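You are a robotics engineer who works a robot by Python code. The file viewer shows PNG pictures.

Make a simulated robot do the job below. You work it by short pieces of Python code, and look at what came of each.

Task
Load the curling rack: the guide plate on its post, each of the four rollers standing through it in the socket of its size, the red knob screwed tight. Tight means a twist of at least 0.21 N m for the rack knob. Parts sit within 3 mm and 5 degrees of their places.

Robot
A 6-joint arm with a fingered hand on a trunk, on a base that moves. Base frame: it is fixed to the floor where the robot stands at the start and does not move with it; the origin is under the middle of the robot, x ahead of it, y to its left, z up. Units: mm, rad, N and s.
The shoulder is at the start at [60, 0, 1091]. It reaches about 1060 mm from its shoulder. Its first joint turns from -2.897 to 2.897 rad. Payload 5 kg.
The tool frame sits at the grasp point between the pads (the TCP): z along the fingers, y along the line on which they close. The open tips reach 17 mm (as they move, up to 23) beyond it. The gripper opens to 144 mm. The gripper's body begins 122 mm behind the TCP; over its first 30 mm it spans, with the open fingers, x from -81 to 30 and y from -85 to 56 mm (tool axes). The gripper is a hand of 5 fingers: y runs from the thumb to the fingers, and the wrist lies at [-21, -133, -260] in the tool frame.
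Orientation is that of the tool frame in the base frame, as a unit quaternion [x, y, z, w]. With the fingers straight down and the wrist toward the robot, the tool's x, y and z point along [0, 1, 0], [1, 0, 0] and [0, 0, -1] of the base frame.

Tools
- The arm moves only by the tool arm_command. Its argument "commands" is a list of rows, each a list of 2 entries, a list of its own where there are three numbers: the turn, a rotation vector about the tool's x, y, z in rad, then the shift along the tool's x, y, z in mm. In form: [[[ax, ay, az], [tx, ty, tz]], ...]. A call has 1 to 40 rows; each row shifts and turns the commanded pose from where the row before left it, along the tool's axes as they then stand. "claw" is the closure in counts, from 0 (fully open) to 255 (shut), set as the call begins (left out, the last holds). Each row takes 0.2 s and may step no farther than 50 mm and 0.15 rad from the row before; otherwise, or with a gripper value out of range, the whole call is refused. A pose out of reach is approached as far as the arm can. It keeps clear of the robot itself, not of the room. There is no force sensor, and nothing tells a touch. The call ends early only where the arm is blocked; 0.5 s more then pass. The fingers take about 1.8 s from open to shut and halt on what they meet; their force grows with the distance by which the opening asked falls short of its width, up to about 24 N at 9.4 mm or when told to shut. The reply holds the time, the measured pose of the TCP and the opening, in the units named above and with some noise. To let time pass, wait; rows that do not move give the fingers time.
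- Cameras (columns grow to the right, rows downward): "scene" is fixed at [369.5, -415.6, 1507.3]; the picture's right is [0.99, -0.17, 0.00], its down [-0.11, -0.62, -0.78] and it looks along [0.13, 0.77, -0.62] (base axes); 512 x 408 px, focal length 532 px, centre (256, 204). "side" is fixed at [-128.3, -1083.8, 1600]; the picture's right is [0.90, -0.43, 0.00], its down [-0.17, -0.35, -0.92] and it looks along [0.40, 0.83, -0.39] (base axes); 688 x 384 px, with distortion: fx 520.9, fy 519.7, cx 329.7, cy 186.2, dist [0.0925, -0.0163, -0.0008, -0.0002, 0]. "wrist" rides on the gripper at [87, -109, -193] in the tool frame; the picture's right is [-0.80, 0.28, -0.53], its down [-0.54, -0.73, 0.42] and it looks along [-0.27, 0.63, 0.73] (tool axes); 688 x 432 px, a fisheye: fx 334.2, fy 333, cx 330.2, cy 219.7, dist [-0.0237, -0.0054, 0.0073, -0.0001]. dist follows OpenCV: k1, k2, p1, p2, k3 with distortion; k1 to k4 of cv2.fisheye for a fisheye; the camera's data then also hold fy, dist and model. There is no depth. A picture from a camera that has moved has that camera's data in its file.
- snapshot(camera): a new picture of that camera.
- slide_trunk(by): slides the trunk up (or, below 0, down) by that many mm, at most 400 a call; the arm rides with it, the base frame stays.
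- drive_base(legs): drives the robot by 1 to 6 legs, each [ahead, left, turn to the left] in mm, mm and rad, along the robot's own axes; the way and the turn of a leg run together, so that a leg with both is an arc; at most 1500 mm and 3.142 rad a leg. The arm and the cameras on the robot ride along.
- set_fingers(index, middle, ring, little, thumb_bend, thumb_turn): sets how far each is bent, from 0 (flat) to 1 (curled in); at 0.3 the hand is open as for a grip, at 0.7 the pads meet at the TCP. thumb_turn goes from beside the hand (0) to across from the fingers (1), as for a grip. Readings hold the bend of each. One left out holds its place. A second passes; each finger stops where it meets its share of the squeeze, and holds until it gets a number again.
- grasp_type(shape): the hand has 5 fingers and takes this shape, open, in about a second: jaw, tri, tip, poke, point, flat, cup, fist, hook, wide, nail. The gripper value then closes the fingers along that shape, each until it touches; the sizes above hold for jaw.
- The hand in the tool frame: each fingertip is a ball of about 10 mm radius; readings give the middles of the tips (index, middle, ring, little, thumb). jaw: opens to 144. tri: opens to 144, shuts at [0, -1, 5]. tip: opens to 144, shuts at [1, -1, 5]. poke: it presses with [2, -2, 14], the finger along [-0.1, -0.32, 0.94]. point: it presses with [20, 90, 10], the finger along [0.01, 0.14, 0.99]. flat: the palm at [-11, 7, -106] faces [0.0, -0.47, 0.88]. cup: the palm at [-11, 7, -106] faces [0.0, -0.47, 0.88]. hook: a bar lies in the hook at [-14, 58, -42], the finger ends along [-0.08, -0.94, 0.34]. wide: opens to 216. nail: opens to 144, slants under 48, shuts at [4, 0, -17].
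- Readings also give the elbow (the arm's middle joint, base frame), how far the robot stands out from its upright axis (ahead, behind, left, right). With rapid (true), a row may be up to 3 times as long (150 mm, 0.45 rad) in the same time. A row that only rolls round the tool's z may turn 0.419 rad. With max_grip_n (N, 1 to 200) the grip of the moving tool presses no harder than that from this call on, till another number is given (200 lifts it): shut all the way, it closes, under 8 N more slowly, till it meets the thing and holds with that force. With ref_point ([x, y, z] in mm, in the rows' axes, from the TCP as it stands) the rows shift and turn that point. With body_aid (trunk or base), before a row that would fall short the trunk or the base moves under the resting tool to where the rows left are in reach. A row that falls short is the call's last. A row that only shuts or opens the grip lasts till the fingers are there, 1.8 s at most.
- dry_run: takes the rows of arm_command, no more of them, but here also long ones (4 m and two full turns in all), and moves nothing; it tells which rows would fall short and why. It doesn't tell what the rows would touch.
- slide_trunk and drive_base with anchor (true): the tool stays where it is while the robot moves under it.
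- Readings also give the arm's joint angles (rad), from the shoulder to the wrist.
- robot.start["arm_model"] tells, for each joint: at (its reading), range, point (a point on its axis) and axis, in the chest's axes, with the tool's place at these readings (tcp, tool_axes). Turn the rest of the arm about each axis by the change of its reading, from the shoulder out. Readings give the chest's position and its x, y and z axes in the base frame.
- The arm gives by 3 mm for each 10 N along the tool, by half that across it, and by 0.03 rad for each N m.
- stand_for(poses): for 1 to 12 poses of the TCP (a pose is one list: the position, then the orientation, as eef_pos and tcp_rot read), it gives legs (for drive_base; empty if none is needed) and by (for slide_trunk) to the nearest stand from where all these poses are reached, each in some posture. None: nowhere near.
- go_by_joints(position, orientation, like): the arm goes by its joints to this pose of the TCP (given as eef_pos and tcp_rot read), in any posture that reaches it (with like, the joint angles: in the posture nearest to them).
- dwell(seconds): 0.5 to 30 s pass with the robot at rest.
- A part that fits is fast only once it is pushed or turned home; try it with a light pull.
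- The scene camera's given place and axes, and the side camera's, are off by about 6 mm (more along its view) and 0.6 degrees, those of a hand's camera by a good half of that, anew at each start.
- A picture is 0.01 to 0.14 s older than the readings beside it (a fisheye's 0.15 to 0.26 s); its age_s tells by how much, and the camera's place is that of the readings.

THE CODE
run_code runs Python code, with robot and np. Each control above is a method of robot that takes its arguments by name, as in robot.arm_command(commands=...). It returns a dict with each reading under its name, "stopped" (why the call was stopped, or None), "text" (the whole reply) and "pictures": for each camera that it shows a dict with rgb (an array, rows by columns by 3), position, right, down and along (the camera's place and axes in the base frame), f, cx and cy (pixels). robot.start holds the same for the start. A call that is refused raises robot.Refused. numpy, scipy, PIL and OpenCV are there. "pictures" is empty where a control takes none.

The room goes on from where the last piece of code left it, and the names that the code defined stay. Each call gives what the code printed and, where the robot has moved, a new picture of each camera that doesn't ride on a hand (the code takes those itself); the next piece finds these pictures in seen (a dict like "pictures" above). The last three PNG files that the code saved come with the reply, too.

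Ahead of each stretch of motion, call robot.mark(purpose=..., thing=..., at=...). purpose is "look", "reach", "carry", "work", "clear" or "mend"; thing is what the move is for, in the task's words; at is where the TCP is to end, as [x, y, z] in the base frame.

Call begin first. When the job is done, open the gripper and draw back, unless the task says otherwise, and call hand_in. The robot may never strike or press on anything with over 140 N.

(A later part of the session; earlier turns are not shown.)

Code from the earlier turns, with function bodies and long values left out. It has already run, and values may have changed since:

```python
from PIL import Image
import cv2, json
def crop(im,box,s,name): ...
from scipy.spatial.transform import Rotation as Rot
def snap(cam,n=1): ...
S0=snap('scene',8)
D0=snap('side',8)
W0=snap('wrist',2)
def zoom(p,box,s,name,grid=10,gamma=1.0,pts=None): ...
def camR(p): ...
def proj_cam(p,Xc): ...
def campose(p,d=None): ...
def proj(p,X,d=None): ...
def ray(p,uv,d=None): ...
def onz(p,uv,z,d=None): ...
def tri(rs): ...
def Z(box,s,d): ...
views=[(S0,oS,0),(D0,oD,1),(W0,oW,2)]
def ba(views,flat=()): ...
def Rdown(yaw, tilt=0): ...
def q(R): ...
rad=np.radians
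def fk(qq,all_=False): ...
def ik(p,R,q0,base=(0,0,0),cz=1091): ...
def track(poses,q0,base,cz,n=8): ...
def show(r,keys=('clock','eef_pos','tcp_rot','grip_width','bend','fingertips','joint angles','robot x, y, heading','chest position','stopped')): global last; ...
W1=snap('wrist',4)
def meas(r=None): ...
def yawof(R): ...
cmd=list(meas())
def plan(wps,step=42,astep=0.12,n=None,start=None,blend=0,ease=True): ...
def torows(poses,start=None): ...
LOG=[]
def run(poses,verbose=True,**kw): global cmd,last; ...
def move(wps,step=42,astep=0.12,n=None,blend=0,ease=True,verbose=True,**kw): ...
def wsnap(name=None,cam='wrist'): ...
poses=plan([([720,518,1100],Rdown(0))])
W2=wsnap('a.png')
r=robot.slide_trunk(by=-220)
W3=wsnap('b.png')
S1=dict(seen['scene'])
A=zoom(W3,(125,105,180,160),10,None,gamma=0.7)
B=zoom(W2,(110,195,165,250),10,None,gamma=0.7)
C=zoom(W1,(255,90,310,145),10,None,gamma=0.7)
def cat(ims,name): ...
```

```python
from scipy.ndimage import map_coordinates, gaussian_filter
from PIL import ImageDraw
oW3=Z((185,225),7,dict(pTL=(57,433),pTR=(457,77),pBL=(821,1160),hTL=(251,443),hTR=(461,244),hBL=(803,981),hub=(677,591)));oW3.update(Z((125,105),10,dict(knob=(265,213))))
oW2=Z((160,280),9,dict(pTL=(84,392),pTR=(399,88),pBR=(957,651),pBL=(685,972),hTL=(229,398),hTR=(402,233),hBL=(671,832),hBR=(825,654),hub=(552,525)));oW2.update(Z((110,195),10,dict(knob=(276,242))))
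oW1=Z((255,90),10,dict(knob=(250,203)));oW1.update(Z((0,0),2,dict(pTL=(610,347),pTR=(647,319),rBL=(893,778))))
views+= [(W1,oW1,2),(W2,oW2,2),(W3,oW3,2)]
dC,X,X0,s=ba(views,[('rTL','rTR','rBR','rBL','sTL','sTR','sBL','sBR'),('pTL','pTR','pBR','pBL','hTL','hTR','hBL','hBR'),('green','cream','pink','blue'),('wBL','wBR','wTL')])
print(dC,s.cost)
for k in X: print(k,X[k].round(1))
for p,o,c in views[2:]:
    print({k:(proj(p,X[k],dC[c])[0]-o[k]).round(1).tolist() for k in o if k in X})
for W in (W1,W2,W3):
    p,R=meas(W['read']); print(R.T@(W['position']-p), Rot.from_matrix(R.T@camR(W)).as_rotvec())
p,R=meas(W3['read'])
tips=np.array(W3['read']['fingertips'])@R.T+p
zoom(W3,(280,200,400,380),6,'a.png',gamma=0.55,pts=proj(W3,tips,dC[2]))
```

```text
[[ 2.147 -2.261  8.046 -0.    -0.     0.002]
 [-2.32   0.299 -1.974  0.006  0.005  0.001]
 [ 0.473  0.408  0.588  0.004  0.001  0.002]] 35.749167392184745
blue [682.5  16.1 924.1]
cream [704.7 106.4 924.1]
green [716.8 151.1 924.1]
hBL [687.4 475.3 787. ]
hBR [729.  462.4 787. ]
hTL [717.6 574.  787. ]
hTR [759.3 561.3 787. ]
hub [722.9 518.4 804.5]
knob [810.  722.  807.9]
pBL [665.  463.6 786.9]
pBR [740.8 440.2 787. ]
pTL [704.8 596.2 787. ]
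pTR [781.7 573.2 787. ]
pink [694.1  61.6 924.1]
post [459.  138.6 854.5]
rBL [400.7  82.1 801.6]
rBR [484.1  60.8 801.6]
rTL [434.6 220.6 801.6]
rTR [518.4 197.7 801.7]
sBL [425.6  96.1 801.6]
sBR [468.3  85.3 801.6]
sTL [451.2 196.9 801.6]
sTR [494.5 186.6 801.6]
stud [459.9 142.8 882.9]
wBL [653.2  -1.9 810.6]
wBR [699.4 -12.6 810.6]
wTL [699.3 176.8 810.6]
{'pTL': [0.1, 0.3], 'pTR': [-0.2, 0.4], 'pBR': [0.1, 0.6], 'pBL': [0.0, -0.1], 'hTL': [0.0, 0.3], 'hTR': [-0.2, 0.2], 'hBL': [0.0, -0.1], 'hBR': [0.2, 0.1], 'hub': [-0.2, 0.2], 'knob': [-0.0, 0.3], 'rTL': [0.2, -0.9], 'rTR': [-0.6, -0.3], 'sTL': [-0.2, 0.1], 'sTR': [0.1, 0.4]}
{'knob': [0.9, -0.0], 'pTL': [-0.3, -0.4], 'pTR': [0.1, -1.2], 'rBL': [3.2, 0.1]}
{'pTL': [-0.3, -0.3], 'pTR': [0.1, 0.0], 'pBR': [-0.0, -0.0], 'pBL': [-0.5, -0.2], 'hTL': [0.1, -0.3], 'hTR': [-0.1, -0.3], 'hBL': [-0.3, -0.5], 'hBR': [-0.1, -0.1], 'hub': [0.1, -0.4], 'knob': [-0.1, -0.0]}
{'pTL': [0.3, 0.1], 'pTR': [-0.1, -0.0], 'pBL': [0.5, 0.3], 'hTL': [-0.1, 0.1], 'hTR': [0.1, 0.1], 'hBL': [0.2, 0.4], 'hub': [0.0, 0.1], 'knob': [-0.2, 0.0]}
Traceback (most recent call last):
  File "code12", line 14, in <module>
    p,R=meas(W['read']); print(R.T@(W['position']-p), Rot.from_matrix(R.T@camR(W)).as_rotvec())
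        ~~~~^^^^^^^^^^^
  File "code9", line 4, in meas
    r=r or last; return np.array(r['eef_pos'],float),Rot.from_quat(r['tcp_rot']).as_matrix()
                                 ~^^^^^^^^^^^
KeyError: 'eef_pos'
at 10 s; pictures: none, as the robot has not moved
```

```python
for W in (W2,W3):
    p,R=meas(W['read']); print(R.T@(W['position']-p), Rot.from_matrix(R.T@camR(W)).as_rotvec())
TH={};PR={}
def par(n,v,sig,mean=None):
    v=np.atleast_1d(np.array(v,float)); TH[n]=v.copy(); PR[n]=(v.copy() if mean is None else np.array(mean,float)*np.ones(len(v)),np.array(sig,float)*np.ones(len(v)))
def rv2m(v):
    a=np.sqrt(v@v)
    if a<1e-12: return np.eye(3)
    k=v/a;K=np.array([[0,-k[2],k[1]],[k[2],0,-k[0]],[-k[1],k[0],0]]); return np.eye(3)+np.sin(a)*K+(1-np.cos(a))*K@K
EZ=np.array([0,0,1.])
def arc(c,ax,r,C,a0,a1,n):
    # angle 0 faces the camera
    e1=(C-c)-ax*((C-c)@ax); e1/=np.linalg.norm(e1); e2=np.cross(ax,e1)
    a=np.radians(np.linspace(a0,a1,n))[:,None]; return c+r*(np.cos(a)*e1+np.sin(a)*e2)
def seg(a,b,n,m=0.06): return a+(b-a)*np.linspace(m,1-m,n)[:,None]
def sil(c0,c1,r,C,n,m=0.05):
    ax=(c1-c0)/np.linalg.norm(c1-c0); e1=(C-c0)-ax*((C-c0)@ax); d=np.linalg.norm(e1); e1/=d; e2=np.cross(ax,e1); ca=r/d; sa=np.sqrt(1-ca*ca)
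    return [seg(c0+r*(ca*e1+s*sa*e2),c1+r*(ca*e1+s*sa*e2),n,m) for s in(1,-1)]
def frame(v): # x,y,z,yaw,(tx,ty)
    R=rv2m(np.array([0,0,v[3]]))
    if len(v)>4: R=rv2m(np.array([v[4],v[5],0]))@R
    return v[:3],R
HN=['TL','TR','BL','BR']
def f_plate(pn):
    def g(th,C,st):
        o,R=frame(th[pn]); w,l,t,hh,hr,br=th['pdim']; H=th['holes'].reshape(4,2); ax=R[:,2]; out=[]
        cs=np.array([[-w,-l],[w,-l],[w,l],[-w,l]])/2
        for i in range(4):
            a=o+R@np.r_[cs[i],0];b=o+R@np.r_[cs[(i+1)%4],0]; nrm=np.cross(b-a,ax)
            near=st.setdefault(('n',pn,i),nrm@(C-a)>0); dz=-t*ax if near else 0
            out.append(('pe%d'%i,seg(a+dz,b+dz,24 if i%2 else 14)))
        for i in range(4):
            c=o+R@np.r_[H[i],0]; r=th['prad'][i]
            out.append(('ph%d'%i,arc(c,ax,r,C,-70,70,8))); out.append(('ph%d'%i,arc(c-t*ax,ax,r,C,120,240,7)))
        out.append(('bore',arc(o+hh*ax,ax,br,C,0,330,12))); out.append(('hub',arc(o,ax,hr,C,-60,60,9)))
        return out
    return g,[pn,'pdim','holes','prad']
def f_rack():
    def g(th,C,st):
        o,R=frame(th['rack']); w,l,ph,prr,sh,sr=th['rdim']; H=th['holes'].reshape(4,2); ax=EZ; out=[]
        cs=np.array([[-w,-l],[w,-l],[w,l],[-w,l]])/2
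        for i in range(4):
            out.append(('re%d'%i,seg(o+R@np.r_[cs[i],0],o+R@np.r_[cs[(i+1)%4],0],24 if i%2 else 14)))
        for i in range(4): out.append(('rs%d'%i,arc(o+R@np.r_[H[i],0],ax,th['srad'][i],C,0,337,16)))
        out.append(('postb',arc(o,ax,prr,C,-75,75,9)))
        out+=[('post',s) for s in sil(o,o+ph*ax,prr,C,10)]
        out+=[('stud',s) for s in sil(o+ph*ax,o+(ph+sh)*ax,sr,C,8,0.1)]
        out.append(('postt',arc(o+ph*ax,ax,prr,C,-70,70,9)))
        out.append(('studt',arc(o+(ph+sh)*ax,ax,sr,C,130,230,4)))
        return out
    return g,['rack','rdim','holes','srad']
def f_knob(pn):
    def g(th,C,st):
        v=th[pn]; o=v[:3]; ax=EZ if len(v)==3 else rv2m(np.r_[v[3:5],0])@EZ; r,h,nr,H=th['kdim']
        out=[('kt',arc(o,ax,r,C,100,260,12)),('kb',arc(o-h*ax,ax,r,C,-80,80,12))]+[('ks',s) for s in sil(o-h*ax,o,r,C,3,0.2)]
        out.append(('kn',arc(o-H*ax,ax,nr,C,-50,50,6)))
        return out
    return g,[pn,'kdim']
VIEWS={}
def addview(name,p,cam,feats,skip=(),masks=(),sig=0.25,wgt=1.0):
    if cam=='wrist': par('v_'+name,np.zeros(6),[.4,.4,.4,.0015,.0015,.0015])
    g=p['rgb'].astype(float)
    VIEWS[name]=dict(p=p,cam=cam,feats=feats,skip=set(skip),masks=masks,sig=sig,wgt=wgt,img=g,name=name,R=camR(p),t=np.array(p['position'],float))
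def vpose(V,th):
    d=th['c_'+V['cam']]
    if V['cam']=='wrist': d=d+th['v_'+V['name']]
    return V['R']@rv2m(d[3:]),V['t']+V['R']@d[:3]
def vproj(V,X,th=None):
    R,t=vpose(V,th or TH); return proj_cam(V['p'],(np.atleast_2d(X)-t)@R)
def vray(V,uv):
    d=TH['c_'+V['cam']]+(TH['v_'+V['name']] if V['cam']=='wrist' else 0); return ray(V['p'],uv,d)
def vonz(V,uv,z):
    t,v=vray(V,uv); return t+v*(z-t[2])/v[2]
def curves(V,th):
    C=vpose(V,th)[1]; st=V.setdefault('st',{})
    return [c for g,_ in V['feats'] for c in g(th,C,st) if not any(c[0].startswith(s) for s in V['skip'])]
def measure(V,w=2.5,thr=6):
    V['st']={}; cs=curves(V,TH); U=[];N=[];lab=[]
    for l,P_ in cs:
        u=vproj(V,P_); tg=np.gradient(u,axis=0); tg/=np.linalg.norm(tg,axis=1)[:,None]+1e-9
        U.append(u);N.append(np.c_[-tg[:,1],tg[:,0]]);lab+=[l]*len(u)
    U=np.vstack(U);N=np.vstack(N); s=np.arange(-w-0.5,w+0.51,0.125)
    Tg=np.c_[N[:,1],-N[:,0]]; prof=0
    for off in(-.5,0,.5):
        Q=U[:,None,:]+N[:,None,:]*s[None,:,None]+off*Tg[:,None,:]
        if 'coef' not in V:
            from scipy.ndimage import spline_filter
            V['coef']=[spline_filter(gaussian_filter(V['img'][...,c],0.5),3) for c in range(3)]
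        prof=prof+np.stack([map_coordinates(V['coef'][c],[Q[...,1],Q[...,0]],order=3,prefilter=False,mode='nearest') for c in range(3)],-1)/3
    G=np.linalg.norm(prof[:,8:]-prof[:,:-8],axis=2)/np.sqrt(3); sm=s[4:-4]
    pk=np.zeros_like(G,bool); pk[:,1:-1]=(G[:,1:-1]>G[:,:-2])&(G[:,1:-1]>=G[:,2:])
    sc=np.where(pk,G*np.exp(-0.5*(sm/(0.8*w))**2),0); k=sc.argmax(1); i=np.arange(len(k)); kk=np.clip(k,1,G.shape[1]-2)
    den=G[i,kk-1]-2*G[i,kk]+G[i,kk+1]; sub=np.where(den<-1e-9,0.5*(G[i,kk-1]-G[i,kk+1])/np.minimum(den,-1e-9),0)
    ok=(sc[i,k]>0)&(G[i,k]>thr); H,Wd=V['img'].shape[:2]; ok&=(U[:,0]>2)&(U[:,0]<Wd-3)&(U[:,1]>2)&(U[:,1]<H-3)
    for m in V['masks']:
        m=np.array(m,np.float32); ok&=np.array([cv2.pointPolygonTest(m,(float(a),float(b)),False)<0 for a,b in U])
    V['M']=U+N*(sm[k]+sub*0.125)[:,None];V['N']=N;V['ok']=ok;V['lab']=np.array(lab);V['gw']=np.clip(G[i,k]/20,0.4,1)
def vres(V,th):
    u=vproj(V,np.vstack([c[1] for c in curves(V,th)]),th); return ((u-V['M'])*V['N']).sum(1)[V['ok']]
def vpars(V): return ['c_'+V['cam']]+(['v_'+V['name']] if V['cam']=='wrist' else [])+sorted({n for _,ns in V['feats'] for n in ns})
EXTRA=[]
def fit(names,free=None,ws=(3,2,1.5,1.2),its=3,verbose=True,extra=True):
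    Vs=[VIEWS[n] for n in names]
    allp=sorted({n for V in Vs for n in vpars(V)}|({n for _,ns in EXTRA for n in ns} if extra else set()))
    fr=[n for n in allp if free is None or n in free]; idx={};k=0
    for n in fr: idx[n]=np.arange(k,k+len(TH[n]));k+=len(TH[n])
    def jac(fun,ns):
        r0=fun(TH);Jm=np.zeros((len(r0),k))
        for n in ns:
            if n not in idx: continue
            for j in range(len(TH[n])):
                e=min(PR[n][1][j]*1e-3,1e-3); e=max(e,1e-7); TH[n][j]+=e; Jm[:,idx[n][j]]=(fun(TH)-r0)/e; TH[n][j]-=e
        return r0,Jm
    for w in ws:
        for V in Vs: measure(V,w)
        JS=[jac(lambda th:vres(V,th),vpars(V)) for V in Vs]
        EX=[jac(f,ns) for f,ns in EXTRA] if extra else []
        x=np.zeros(k); pm=np.concatenate([TH[n]-PR[n][0] for n in fr]); ps=np.concatenate([PR[n][1] for n in fr])
        for it in range(6):
            A=np.diag(1/ps**2);b=pm/ps**2
            for V,(r0,Jm) in zip(Vs,JS):
                r=r0+Jm@x; c=max(V['sig']*1.5,w*0.25); wt=V['wgt']*0.3*V['gw'][V['ok']]**2/V['sig']**2/(1+(r/c)**2)
                A+=Jm.T@(Jm*wt[:,None]);b+=Jm.T@(wt*r0)
            for r0,Jm in EX: A+=Jm.T@Jm;b+=Jm.T@r0
            x=-np.linalg.solve(A,b)
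        for n in fr: TH[n]+=x[idx[n]]
    cov=np.linalg.inv(A); sd=np.sqrt(np.diag(cov))
    if verbose:
        for V in Vs:
            r=vres(V,TH); print(V['name'],'n',len(r),'med|r| %.2f'%np.median(np.abs(r)),end='; ')
        print()
        for n in fr:
            if verbose is True and not n.startswith('v_') or (verbose is not True and n in verbose): print(n,TH[n].round(4),'+-',sd[idx[n]].round(3))
def overlay(name,box,s,file=None,gamma=0.7):
    V=VIEWS[name]; I=zoom(V['p'],box,s,None,gamma=gamma); d=ImageDraw.Draw(I)
    for l,P_ in curves(V,TH):
        u=(vproj(V,P_)-box[:2]+0.5)*s
        for a,b in u: d.ellipse([a-1.2,b-1.2,a+1.2,b+1.2],fill=(255,0,0))
    if 'M' in V:
        for (a,b),ok in zip((V['M']-box[:2]+0.5)*s,V['ok']):
            if ok: d.ellipse([a-1,b-1,a+1,b+1],fill=(0,255,0))
    if file: I.save(file)
    return I
par('c_scene',dC[0],[4,4,8,.007,.007,.007],0);par('c_side',dC[1],[4,4,8,.007,.007,.007],0);par('c_wrist',dC[2],[2,2,3,.005,.005,.005],0)
pc=np.mean([X['p'+k] for k in HN],0);Rp=rv2m(np.array([0,0,-rad(16.8)]));print(pc,[(Rp.T@(X['h'+k]-pc)).round(1) for k in HN])
rc=np.mean([X['r'+k] for k in HN],0);Rr=rv2m(np.array([0,0,-rad(14)]));print(rc,[(Rr.T@(X['s'+k]-rc)).round(1) for k in HN])
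par('plate0',np.r_[pc,-rad(16.8)],[20,20,20,.1]);par('rack',np.r_[rc,-rad(14)],[20,20,20,.1])
par('pdim',[80,139,3,18,12,3.3],[5,5,1,3,2,1]);par('holes',np.array([(Rp.T@(X['h'+k]-pc))[:2] for k in HN]).ravel(),3)
par('prad',[6,10.5,9,7.5],2);par('srad',[5.5,10.3,8.7,7.3],2);par('rdim',[86,143,52,10.5,29,3],[5,5,5,2,5,1])
par('knob0',X['knob'],20);par('kdim',[13,12,7,24],[2,4,2,4])
FP0=f_plate('plate0');FR=f_rack();FK0=f_knob('knob0')
addview('S0',S0,'scene',[FP0,FR,FK0],skip=['hub'])
addview('D0',D0,'side',[FP0,FR,FK0],skip=['hub','bore','ph','kn','stud','postt'],sig=0.35)
addview('W0',W0,'wrist',[FP0,FR,FK0],skip=['hub','bore','post','stud','re0','rs2','rs3'],masks=[[(368,270),(400,250),(500,300),(450,432),(345,340),(356,305)]])
addview('W1',W1,'wrist',[FP0,FR,FK0],skip=['hub','bore','re2','rs0','rs1','ph2','ph3','pe0'],masks=[[(328,200),(350,175),(420,140),(520,300),(395,378),(345,340),(370,270),(330,215)]])
addview('W2',W2,'wrist',[FP0,FK0],skip=['kn'])
addview('W3',W3,'wrist',[FP0,FK0],masks=[[(288,330),(300,319),(360,320),(360,380),(300,367),(288,345)]])
fit(list(VIEWS))
cat([overlay('S0',(215,285,290,375),9),overlay('S0',(315,118,365,208),9)],'a.png')
overlay('W3',(130,105,345,400),4,'b.png')
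cat([overlay('W1',(400,330,480,400),8),overlay('W0',(325,250,385,320),8),overlay('D0',(305,225,355,280),10)],'c.png')
```

```text
[  87.239 -109.839 -191.989] [-0.612  0.801  2.482]
[  88.657 -109.15  -193.55 ] [-0.609  0.802  2.482]
[723.083 518.32  786.977] [array([-21.4,  51.7,   0.1]), array([22.2, 51.6,  0. ]), array([-21.8, -51.5,  -0. ]), array([ 21.9, -51.8,   0. ])]
[459.459 140.317 801.624] [array([-21.7,  53. ,   0. ]), array([22.8, 53.4, -0. ]), array([-22.2, -51.1,   0. ]), array([ 21.9, -51.3,   0. ])]
S0 n 380 med|r| 0.12; D0 n 262 med|r| 0.11; W0 n 229 med|r| 0.13; W1 n 237 med|r| 0.14; W2 n 182 med|r| 0.09; W3 n 158 med|r| 0.09; 
c_scene [ 3.735 -1.242  4.244 -0.002 -0.002  0.004] +- [2.442 2.443 2.868 0.002 0.002 0.002]
c_side [-2.202 -1.944 -1.601  0.004  0.005  0.002] +- [3.198 3.129 5.37  0.002 0.002 0.004]
c_wrist [-0.004  0.869  0.446  0.001  0.003 -0.003] +- [1.891 1.778 2.425 0.002 0.002 0.002]
holes [-22.004  52.153  22.003  52.113 -22.207 -51.937  22.03  -51.911] +- [0.147 0.185 0.148 0.183 0.178 0.184 0.204 0.227]
kdim [13.09  10.076  7.228 24.383] +- [0.175 0.604 0.772 0.947]
knob0 [809.385 720.565 805.248] +- [2.291 2.113 2.36 ]
pdim [ 79.788 139.678   3.578  16.396  11.463   3.249] +- [0.214 0.288 0.27  0.362 0.235 0.126]
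plate0 [722.481 516.031 785.497  -0.293] +- [2.142 2.032 2.261 0.002]
prad [ 5.614 10.66   8.555  7.076] +- [0.121 0.128 0.141 0.197]
rack [458.686 137.5   800.994  -0.247] +- [2.01  2.006 2.224 0.003]
rdim [ 86.276 144.443  50.068  10.659  28.199   3.045] +- [0.27  0.431 0.46  0.125 0.744 0.164]
srad [ 5.242 10.477  8.319  6.944] +- [0.179 0.175 0.193 0.184]
at 10 s; pictures: a.png, b.png, c.png
```

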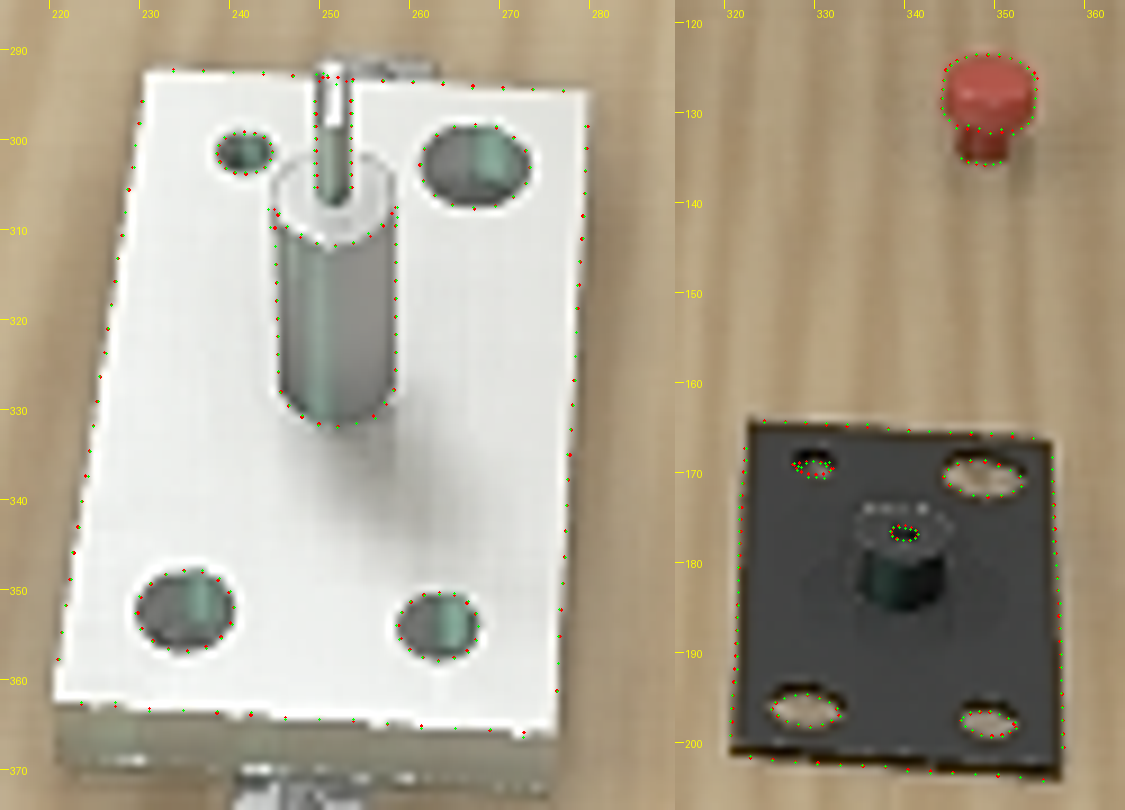

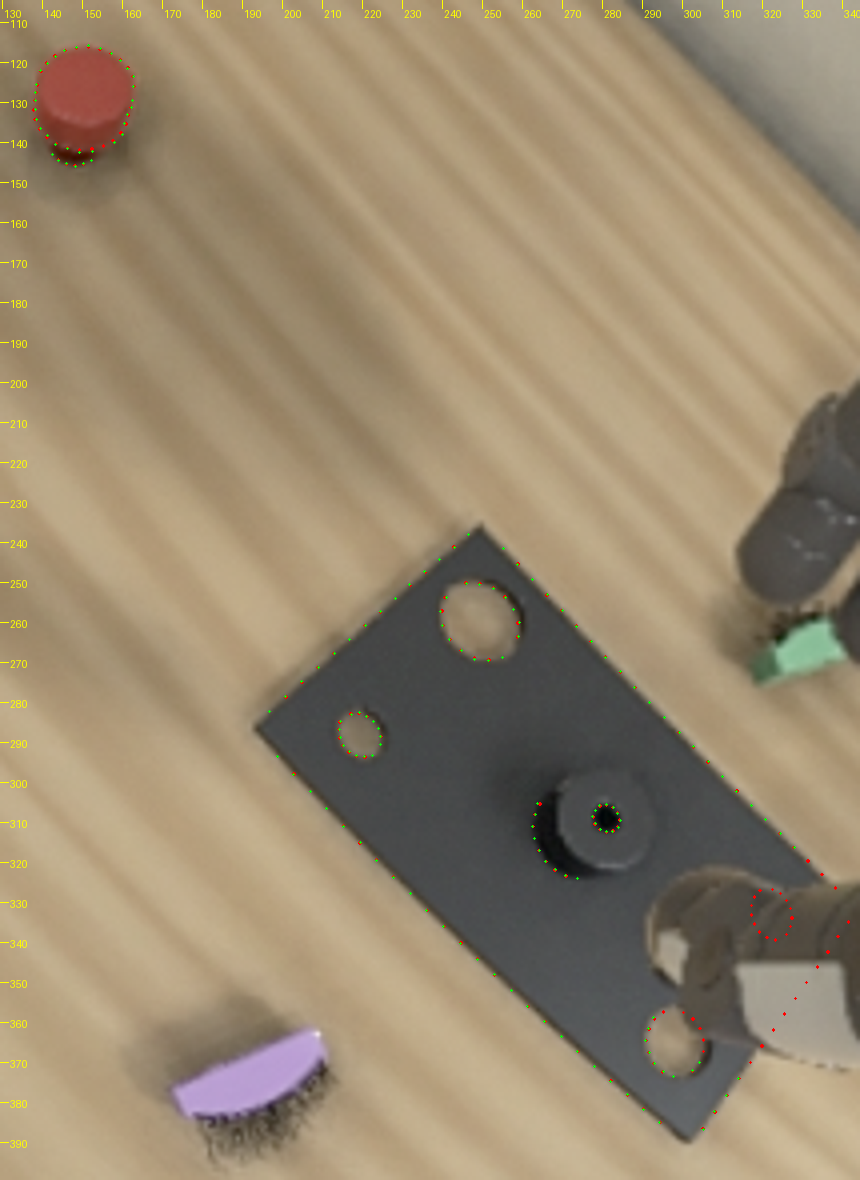

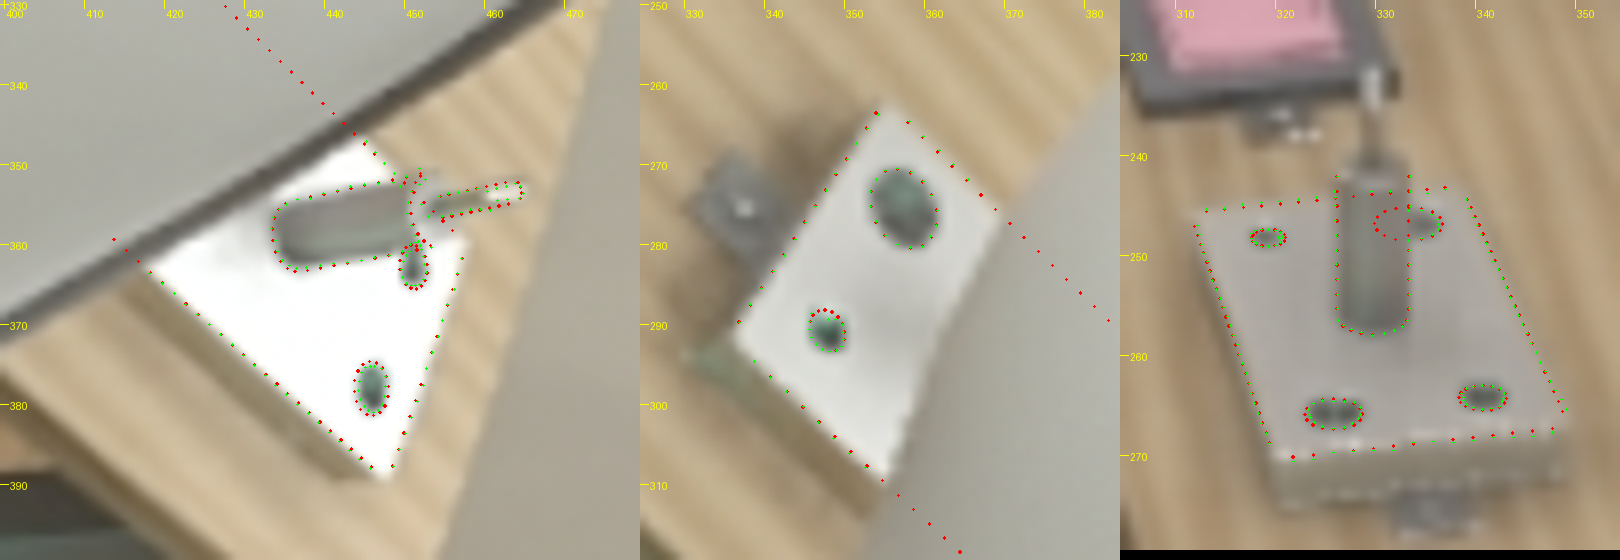

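```python
pw=robot.start['pictures']['wrist']; p,R=meas(robot.start); print(R.T@(pw['position']-p), Rot.from_matrix(R.T@camR(pw)).as_rotvec())
print(W1['position'],W2['position'],W3['position'])
W3b=wsnap(); print(W3b['position'],W3b['along'],W3['along'],np.abs(W3b['rgb'].astype(int)-W3['rgb']).mean())
Rct=Rot.from_rotvec([-0.611,0.8015,2.482]).as_matrix(); tct=np.array([87.,-109,-193]); print(Rct.T)
def toolpose(V,th=None):
    th=th or TH; d=th['v_'+V['name']]; R=V['R']@rv2m(d[3:]); t=V['t']+V['R']@d[:3]
    Rt=R@Rct.T; return t-Rt@tct,Rt
for n in ('W0','W1','W2','W3'):
    p,R=toolpose(VIEWS[n]); print(n,p,np.degrees(Rot.from_matrix(R@Rdown(0).T).as_rotvec()),TH['v_'+n])
V=VIEWS['W3'];p,R=toolpose(V);C=vpose(V,TH)[1]
tips=np.array(W3['read']['fingertips'])@R.T+p
def sph(c,r,C,a0=0,a1=350,n=36,ref=EZ):
    v=C-c;d=np.linalg.norm(v);v/=d;e1=ref-v*(ref@v);e1/=np.linalg.norm(e1);e2=np.cross(v,e1);a=np.radians(np.linspace(a0,a1,n))[:,None]
    return c+v*r*r/d+r*np.sqrt(1-r*r/d/d)*(np.cos(a)*e1+np.sin(a)*e2)
pts=vproj(V,np.vstack([sph(tips[i],10,C) for i in(0,1,4)]))
A=zoom(W3,(280,200,400,380),6,None,gamma=0.55,pts=pts)
B=zoom(S1,(305,105,395,175),10,None,gamma=0.7,pts=vproj(VIEWS['S0'],np.vstack([sph(tips[i],10,vpose(VIEWS['S0'],TH)[1]) for i in(0,1,4)])))
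cat([A,B],'a.png')
```

```text
[  86.227 -110.727 -193.479] [-0.611  0.8    2.484]
[ 190.3  689.1 1302.1] [ 609.5  602.5 1292.8] [ 610.5  603.1 1074.5]
[ 610.5  603.1 1074.5] [ 0.628 -0.261 -0.733] [ 0.628 -0.261 -0.733] 6.963414935041631
[[-0.796  0.284 -0.534]
 [-0.543 -0.725  0.423]
 [-0.267  0.627  0.732]]
W0 [ 251.958  379.844 1109.442] [-0.079  0.017 -0.082] [-0.014  0.081  0.005 -0.    -0.    -0.   ]
W1 [ 299.399  601.421 1109.56 ] [-0.223  0.009  0.046] [ 0.104 -0.093 -0.059  0.001  0.001 -0.001]
W2 [ 719.422  517.196 1099.527] [ 0.279 -0.111  0.284] [-0.17  -0.178  0.068  0.001 -0.001  0.001]
W3 [719.484 517.002 881.037] [0.221 0.042 0.18 ] [ 0.08   0.225 -0.007 -0.001  0.    -0.   ]
at 10 s; pictures: a.png
```

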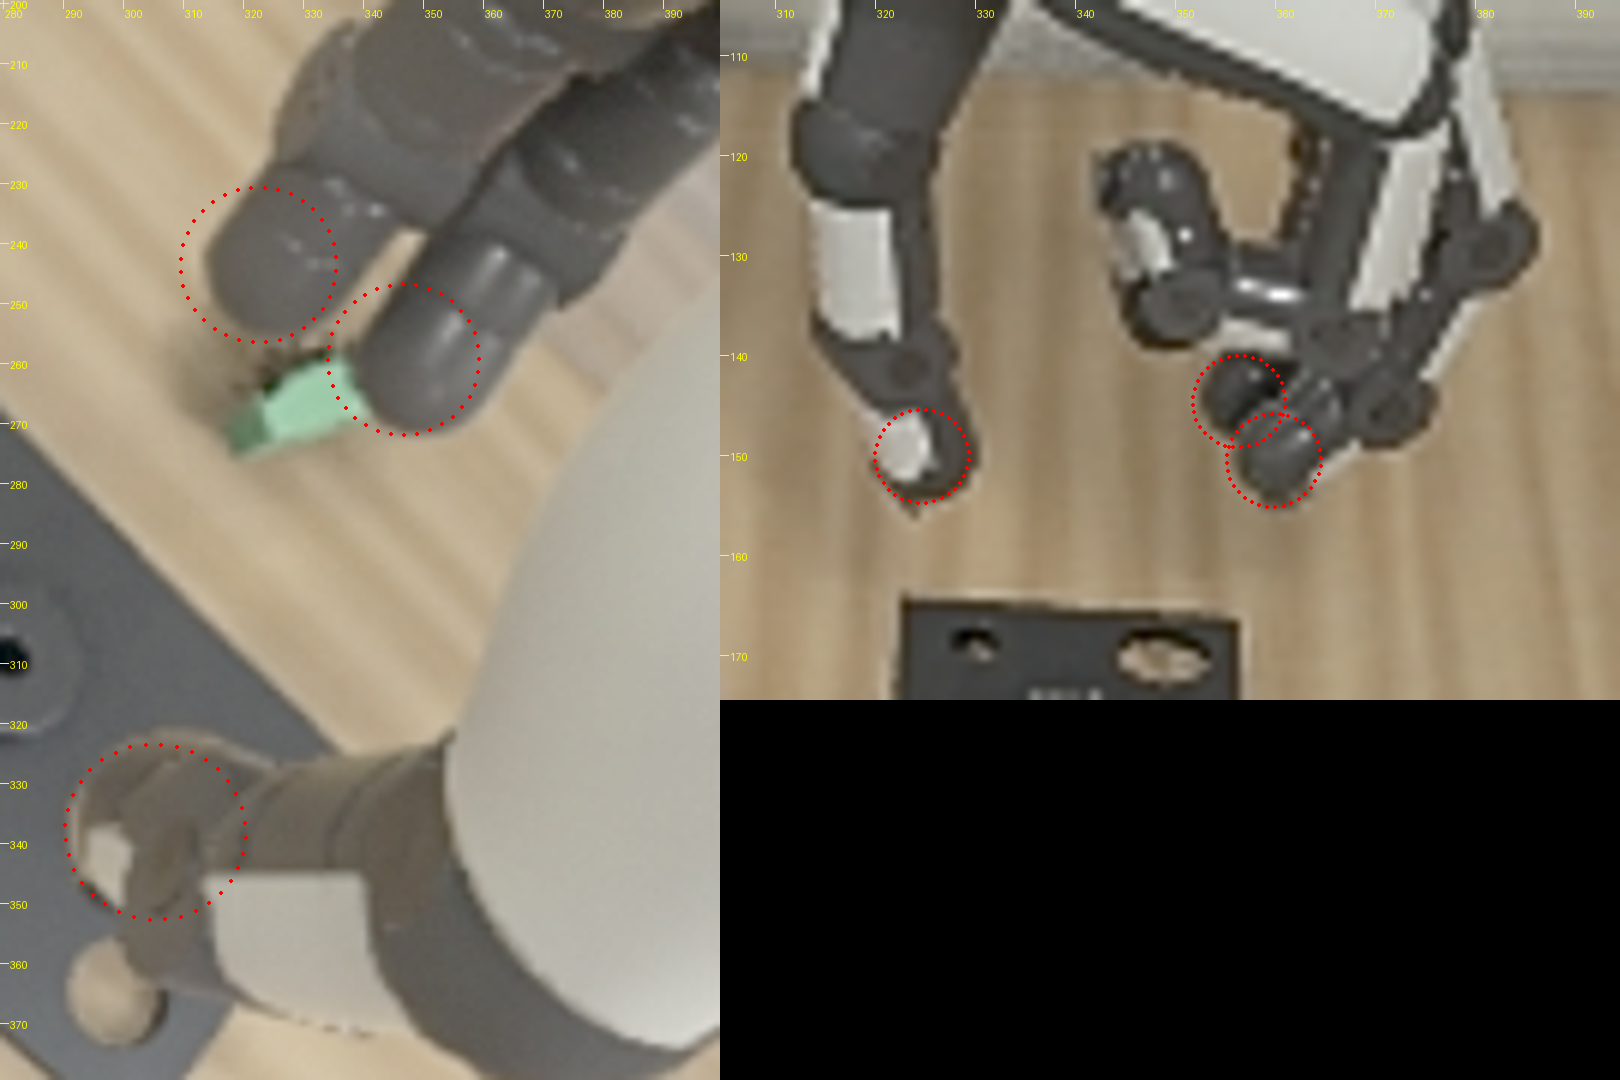

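```python
par('tiprad',[9,10],1)
def f_tips(wname,tips,arcs):
    tips=np.array(tips,float)
    def g(th,C,st):
        V=VIEWS[wname];p,R=toolpose(V,th);out=[]
        for i,(ref,a0,a1) in arcs.items():
            out.append(('tip%d'%i,sph(p+R@tips[i],th['tiprad'][int(i==4)],C,a0,a1,12,ref=R@np.array(ref,float))))
        return out
    return g,['tiprad','v_'+wname]
VIEWS['W3']['feats']=[FP0,FK0,f_tips('W3',W3['read']['fingertips'],{0:((0,-.6,.8),-85,85),1:((0,-.6,.8),-85,85)})]
VIEWS['W2']['feats']=[FP0,FK0,f_tips('W2',W3['read']['fingertips'],{0:((0,-.6,.8),-85,85),1:((0,-.6,.8),-85,85)})]
addview('S1',S1,'scene',[f_tips('W3',W3['read']['fingertips'],{1:((0,-.4,1),-80,80),4:((0,1,0.4),-50,50)})],sig=0.4)
TH['c_wrist'][0]-=2; 
for n in('plate0','rack','knob0'): TH[n][:3]+=-2*VIEWS['W3']['R'][:,0]
for n,v in (('c_scene','S0'),('c_side','D0')): TH[n][:3]+=VIEWS[v]['R'].T@(-2*VIEWS['W3']['R'][:,0])
for n in ('W0','W1','W2','W3'): PR['v_'+n][1][:]=[.7,.7,.7,.0015,.0015,.0015]
fit(list(VIEWS))
cat([overlay('W2',(300,210,380,290),9),overlay('S1',(305,115,385,175),9)],'a.png')
```

```text
S0 n 380 med|r| 0.12; D0 n 263 med|r| 0.11; W0 n 229 med|r| 0.12; W1 n 237 med|r| 0.14; W2 n 205 med|r| 0.10; W3 n 179 med|r| 0.10; S1 n 24 med|r| 0.26; 
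c_scene [ 3.465 -1.341  7.303 -0.002 -0.002  0.002] +- [2.006 1.986 2.348 0.002 0.002 0.002]
c_side [-1.794 -1.93  -0.075  0.003  0.004  0.001] +- [3.175 3.064 5.333 0.002 0.002 0.004]
c_wrist [-2.336  0.346  1.159  0.001  0.002 -0.004] +- [0.506 0.479 0.862 0.002 0.002 0.002]
holes [-21.985  52.132  21.992  52.102 -22.193 -51.927  22.023 -51.878] +- [0.148 0.19  0.149 0.188 0.179 0.188 0.205 0.231]
kdim [13.086 10.072  7.212 24.392] +- [0.175 0.603 0.772 0.946]
knob0 [808.848 722.813 803.539] +- [0.985 0.87  1.015]
pdim [ 79.741 139.647   3.561  16.436  11.445   3.247] +- [0.224 0.312 0.271 0.364 0.236 0.127]
plate0 [722.199 518.264 783.764  -0.292] +- [0.782 0.66  0.88  0.002]
prad [ 5.608 10.648  8.544  7.069] +- [0.121 0.129 0.142 0.197]
rack [458.799 139.53  799.305  -0.246] +- [0.851 0.933 0.962 0.003]
rdim [ 86.243 144.398  50.069  10.654  28.241   3.034] +- [0.278 0.443 0.46  0.125 0.739 0.167]
srad [ 5.241 10.473  8.315  6.942] +- [0.179 0.176 0.193 0.184]
tiprad [ 9.358 10.759] +- [0.154 0.572]
at 10 s; pictures: a.png
```

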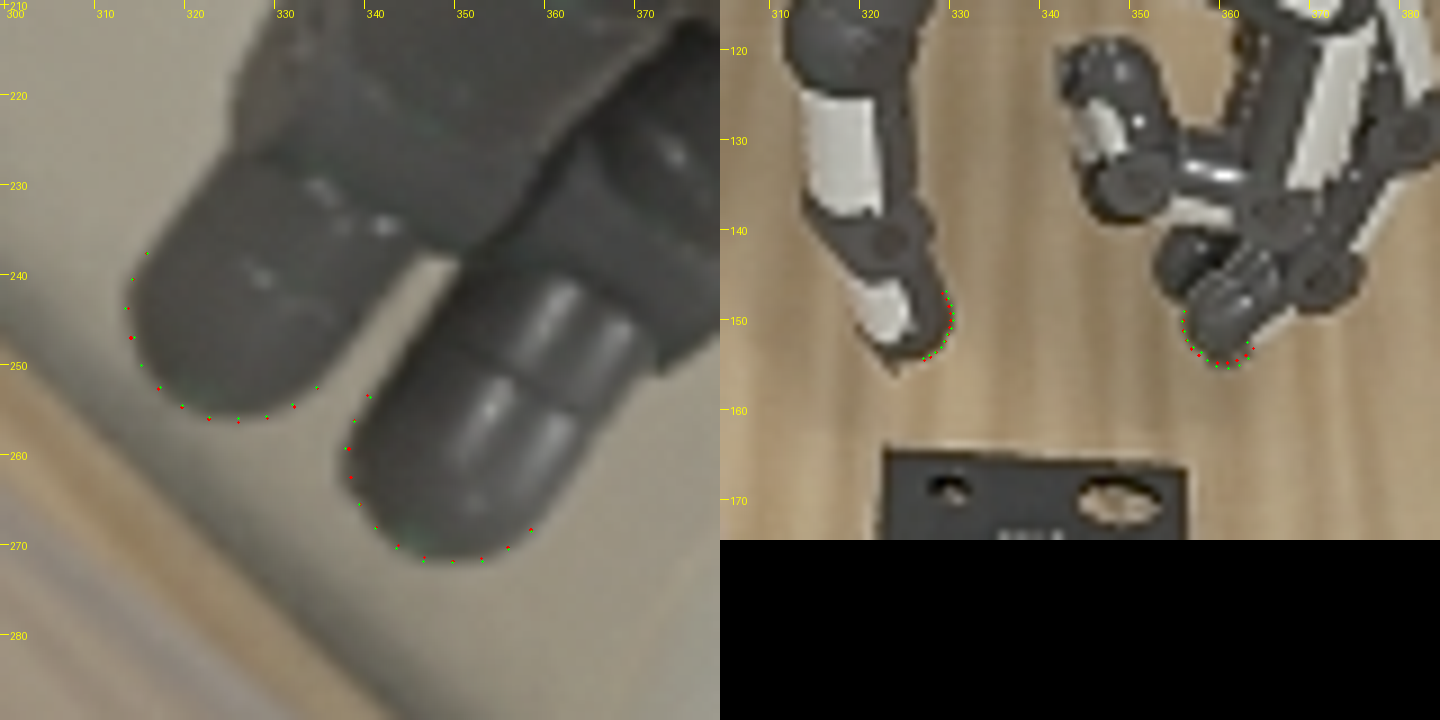

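```python
cmd=list(toolpose(VIEWS['W3'])); print(cmd[0])
robot.mark(purpose='reach',thing='guide plate',at=[720.3,518.3,801.5])
r=move([([720.3,518.3,801.5],Rdown(0))],step=25,claw=182); show(r,('fingertips','bend'))
W4=wsnap('a.png')
def newview(name,p,feats,**kw):
    addview(name,p,'wrist',feats,**kw); PR['v_'+name][1][:]=[.7,.7,.7,.0015,.0015,.0015]
newview('W4',W4,[FP0,FK0])
fit(['W4'],free=['v_W4'],verbose=['v_W4'])
p,R=toolpose(VIEWS['W4']);print(p,np.degrees(Rot.from_matrix(R@Rdown(0).T).as_rotvec()))
overlay('W4',(200,190,400,400),5,'b.png',gamma=0.6)
```

```text
[719.286 517.042 880.868]
t 11.1 rows 5 pos [720.3 516.6 802.7] err [ 0.  -1.7  1.2] yaw -0.08 roterr(deg) [ 0.08  0.24 -0.08] w 42.5 stopped None
fingertips [[12.7, 29.4, 5.2], [-11.5, 30.1, 5.0], [-35.4, -9.9, -79.2], [-50.5, -11.8, -87.6], [0.2, -30.9, 4.0]]
bend [0.59, 0.59, 0.95, 0.96, 0.58, 1.0]
W4 n 142 med|r| 0.12; 
v_W4 [-0.006  0.366  0.701 -0.001  0.    -0.001] +- [0.287 0.308 0.221 0.001 0.001 0.001]
[719.919 517.594 800.837] [ 0.167  0.177 -0.1  ]
at 11 s; pictures: scene, side, a.png, b.png
```

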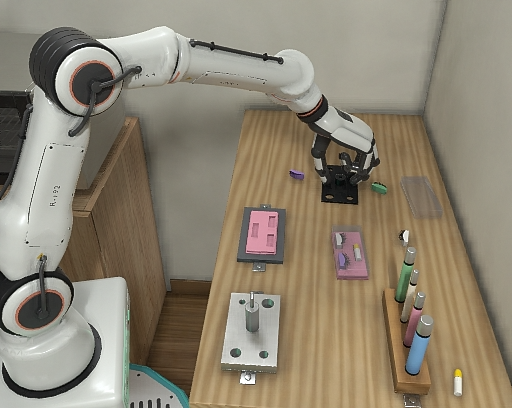

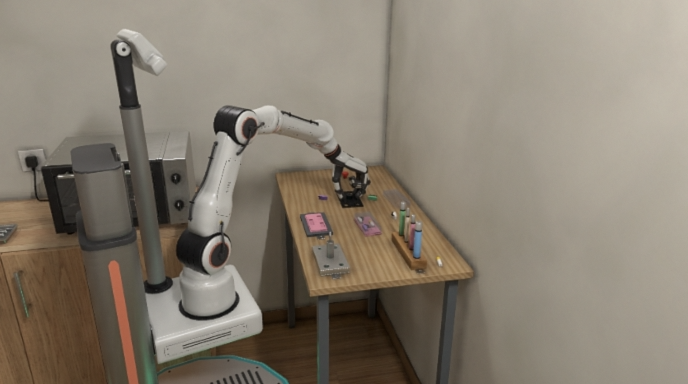

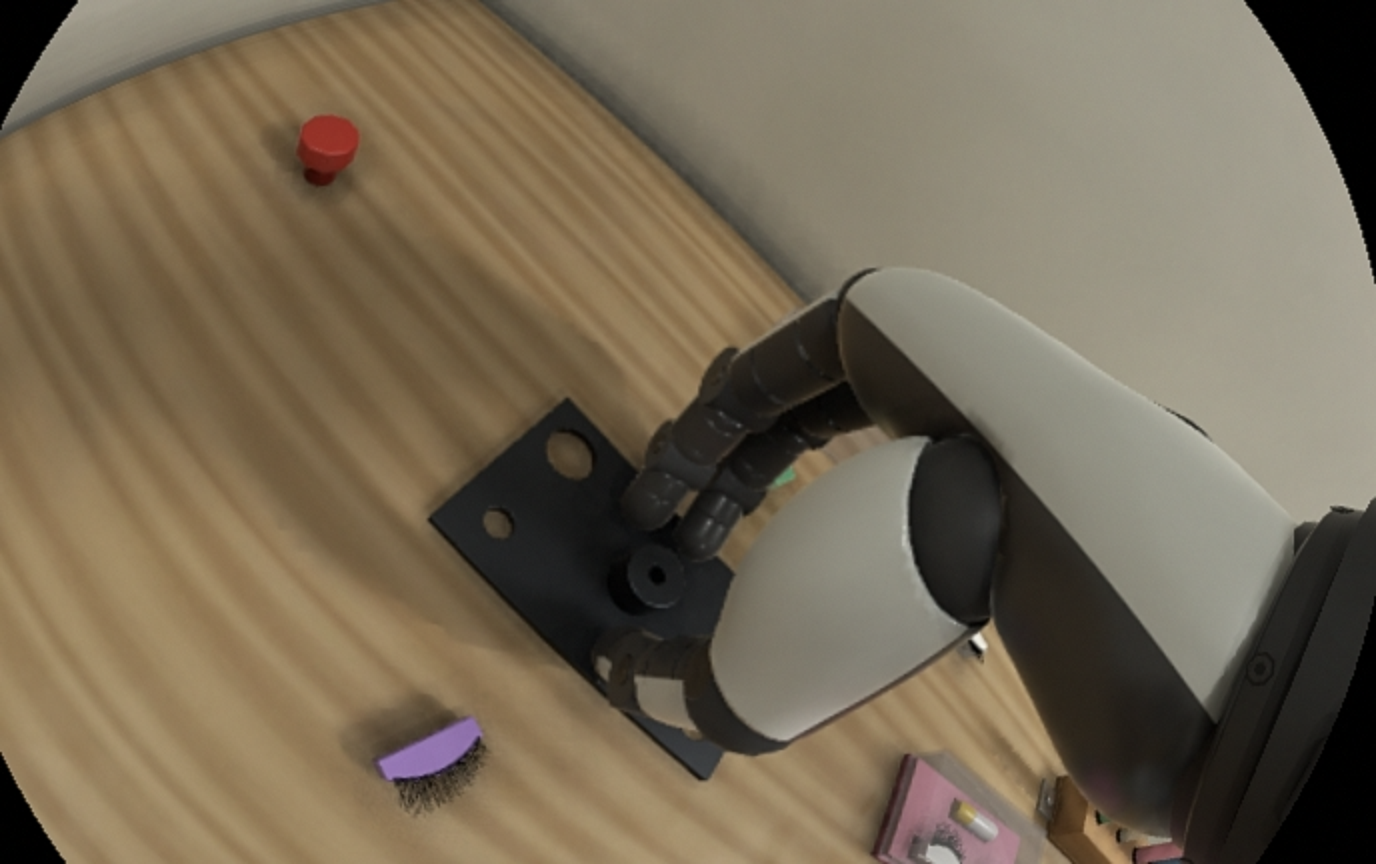

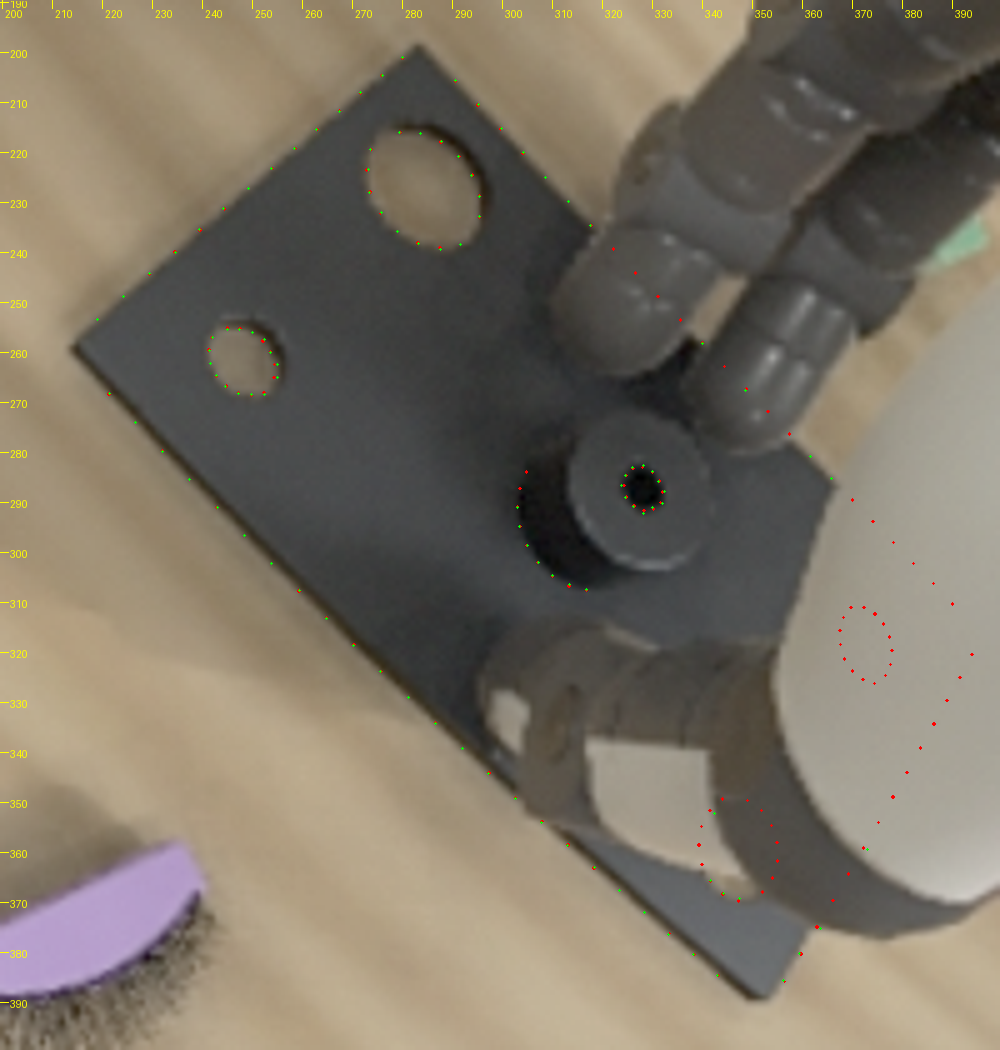

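```python
def grip(c,**kw): 
    r=run([(cmd[0],cmd[1])],claw=c,**kw); print(r['fingertips'],r['bend']); return r
r=grip(255)
W5=wsnap()
HANDMASK=[[(352,320),(362,285),(400,240),(520,200),(688,250),(688,432),(380,382),(340,368),(305,352),(292,325),(300,305),(330,305)]]
par('plate1',np.r_[TH['plate0'],0,0],[5,5,5,.1,.1,.1])
newview('W5',W5,[f_plate('plate1'),FK0],masks=HANDMASK+[[(306,262),(320,225),(360,190),(400,240),(362,285),(345,295)]],skip=['ph2','ph3'])
fit(['W5'],free=['v_W5','plate1'],ws=(5,3,2,1.5,1.2),verbose=['v_W5','plate1'])
p,R=toolpose(VIEWS['W5']);print(p,np.degrees(Rot.from_matrix(R@Rdown(0).T).as_rotvec()))
overlay('W5',(200,190,400,400),5,'b.png',gamma=0.6)
```

```text
t 11.8 rows 1 pos [720.2 517.9 802.8] err [-0.1 -0.4  1.3] yaw -0.16 roterr(deg) [ 0.16  0.32 -0.16] w 25.2 stopped None
[[11.7, 20.7, 6.4], [-11.3, 22.2, 5.7], [-35.4, -9.9, -79.2], [-50.5, -11.8, -87.6], [0.2, -26.6, 4.8]] [0.63, 0.63, 0.95, 0.96, 0.62, 1.0]
W5 n 127 med|r| 0.12; 
plate1 [721.665 518.467 784.532  -0.29    0.008   0.004] +- [0.553 0.325 0.624 0.003 0.007 0.005]
v_W5 [-0.105  0.186  0.189 -0.     0.    -0.   ] +- [0.469 0.446 0.569 0.001 0.001 0.001]
[719.263 518.488 802.558] [ 0.141  0.346 -0.276]
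at 12 s; pictures: scene, side, b.png
```

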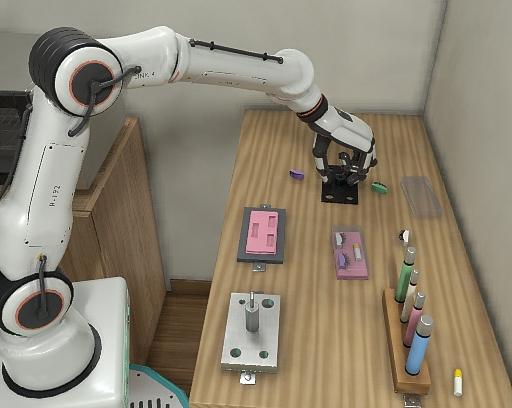

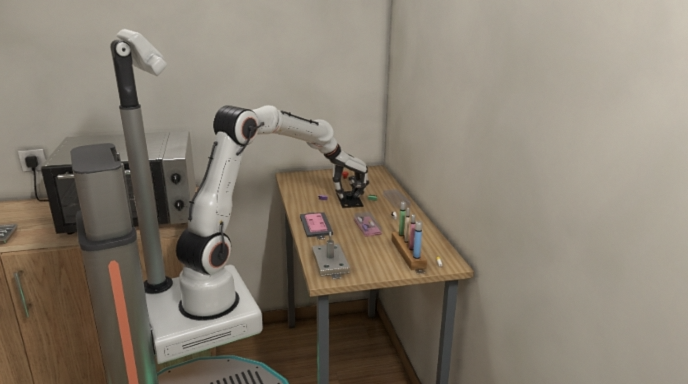

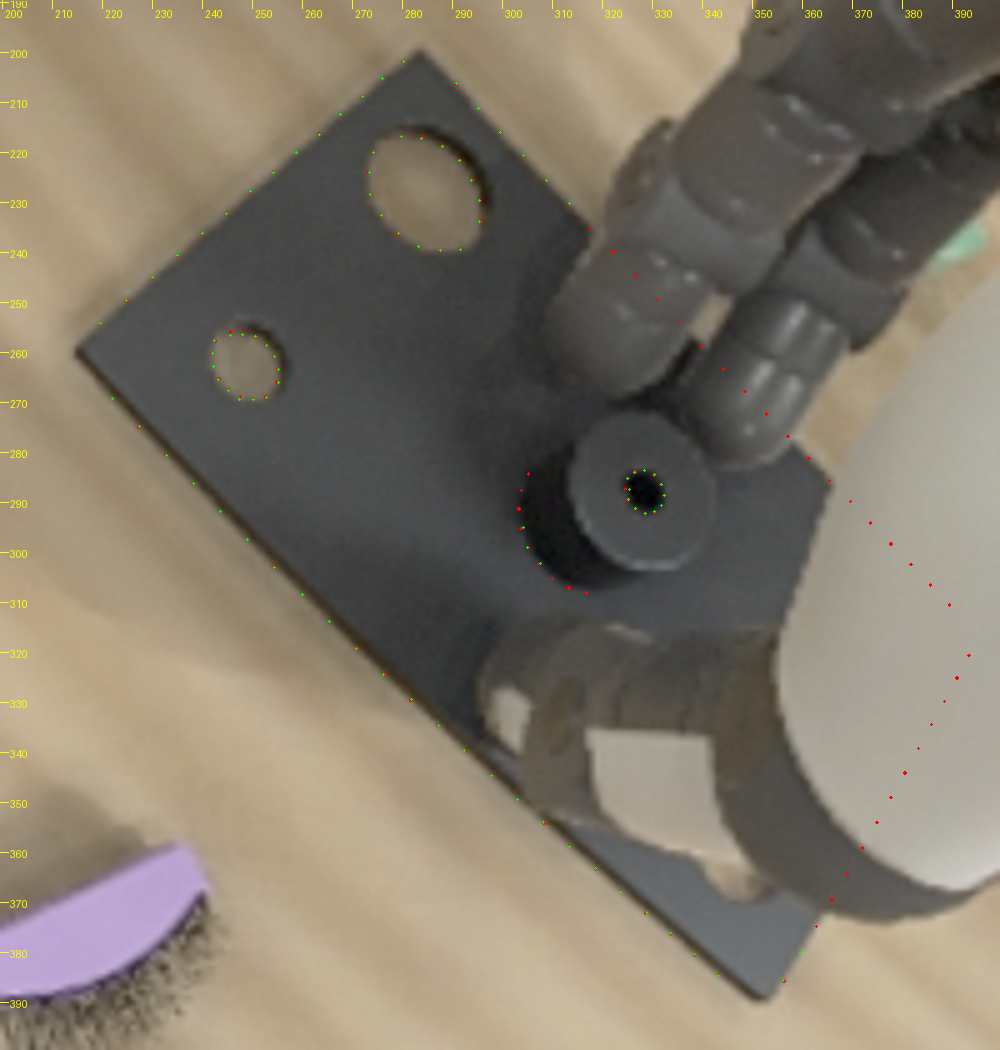

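```python
W5=wsnap()
newview('W5',W5,[f_plate('plate1'),FK0],masks=HANDMASK+[[(306,262),(320,225),(360,190),(400,240),(362,285),(345,295)]],skip=['ph2','ph3'])
fit(['W5'],free=['v_W5','plate1'],ws=(5,3,2,1.5,1.2),verbose=['v_W5','plate1'])
p,R=toolpose(VIEWS['W5']);print(p,np.degrees(Rot.from_matrix(R@Rdown(0).T).as_rotvec()))
overlay('W5',(200,190,400,400),5,'b.png',gamma=0.6)
r=robot.dry_run(commands=[[[0,0,0],[0,0,0]]]);print({k:v for k,v in r.items() if k!='pictures'})
```

```text
W5 n 127 med|r| 0.13; 
plate1 [721.651 518.491 784.574  -0.29    0.009   0.005] +- [0.553 0.324 0.625 0.003 0.007 0.005]
v_W5 [-0.108  0.168  0.173 -0.     0.    -0.   ] +- [0.469 0.446 0.569 0.001 0.001 0.001]
[719.269 518.509 802.576] [ 0.142  0.346 -0.276]
{'stopped': None, 'text': 'every row is in reach\nfingertips at the last pose, as now bent (base frame): [[742.0, 529.0, 795.0], [743.0, 505.0, 795.0], [711.0, 482.0, 880.0], [709.0, 466.0, 889.0], [694.0, 517.0, 796.0]]', 'every row is in reach': '', 'fingertips at the last pose, as now bent (base frame)': [[742.0, 529.0, 795.0], [743.0, 505.0, 795.0], [711.0, 482.0, 880.0], [709.0, 466.0, 889.0], [694.0, 517.0, 796.0]]}
at 12 s; pictures: scene, side, b.png
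```

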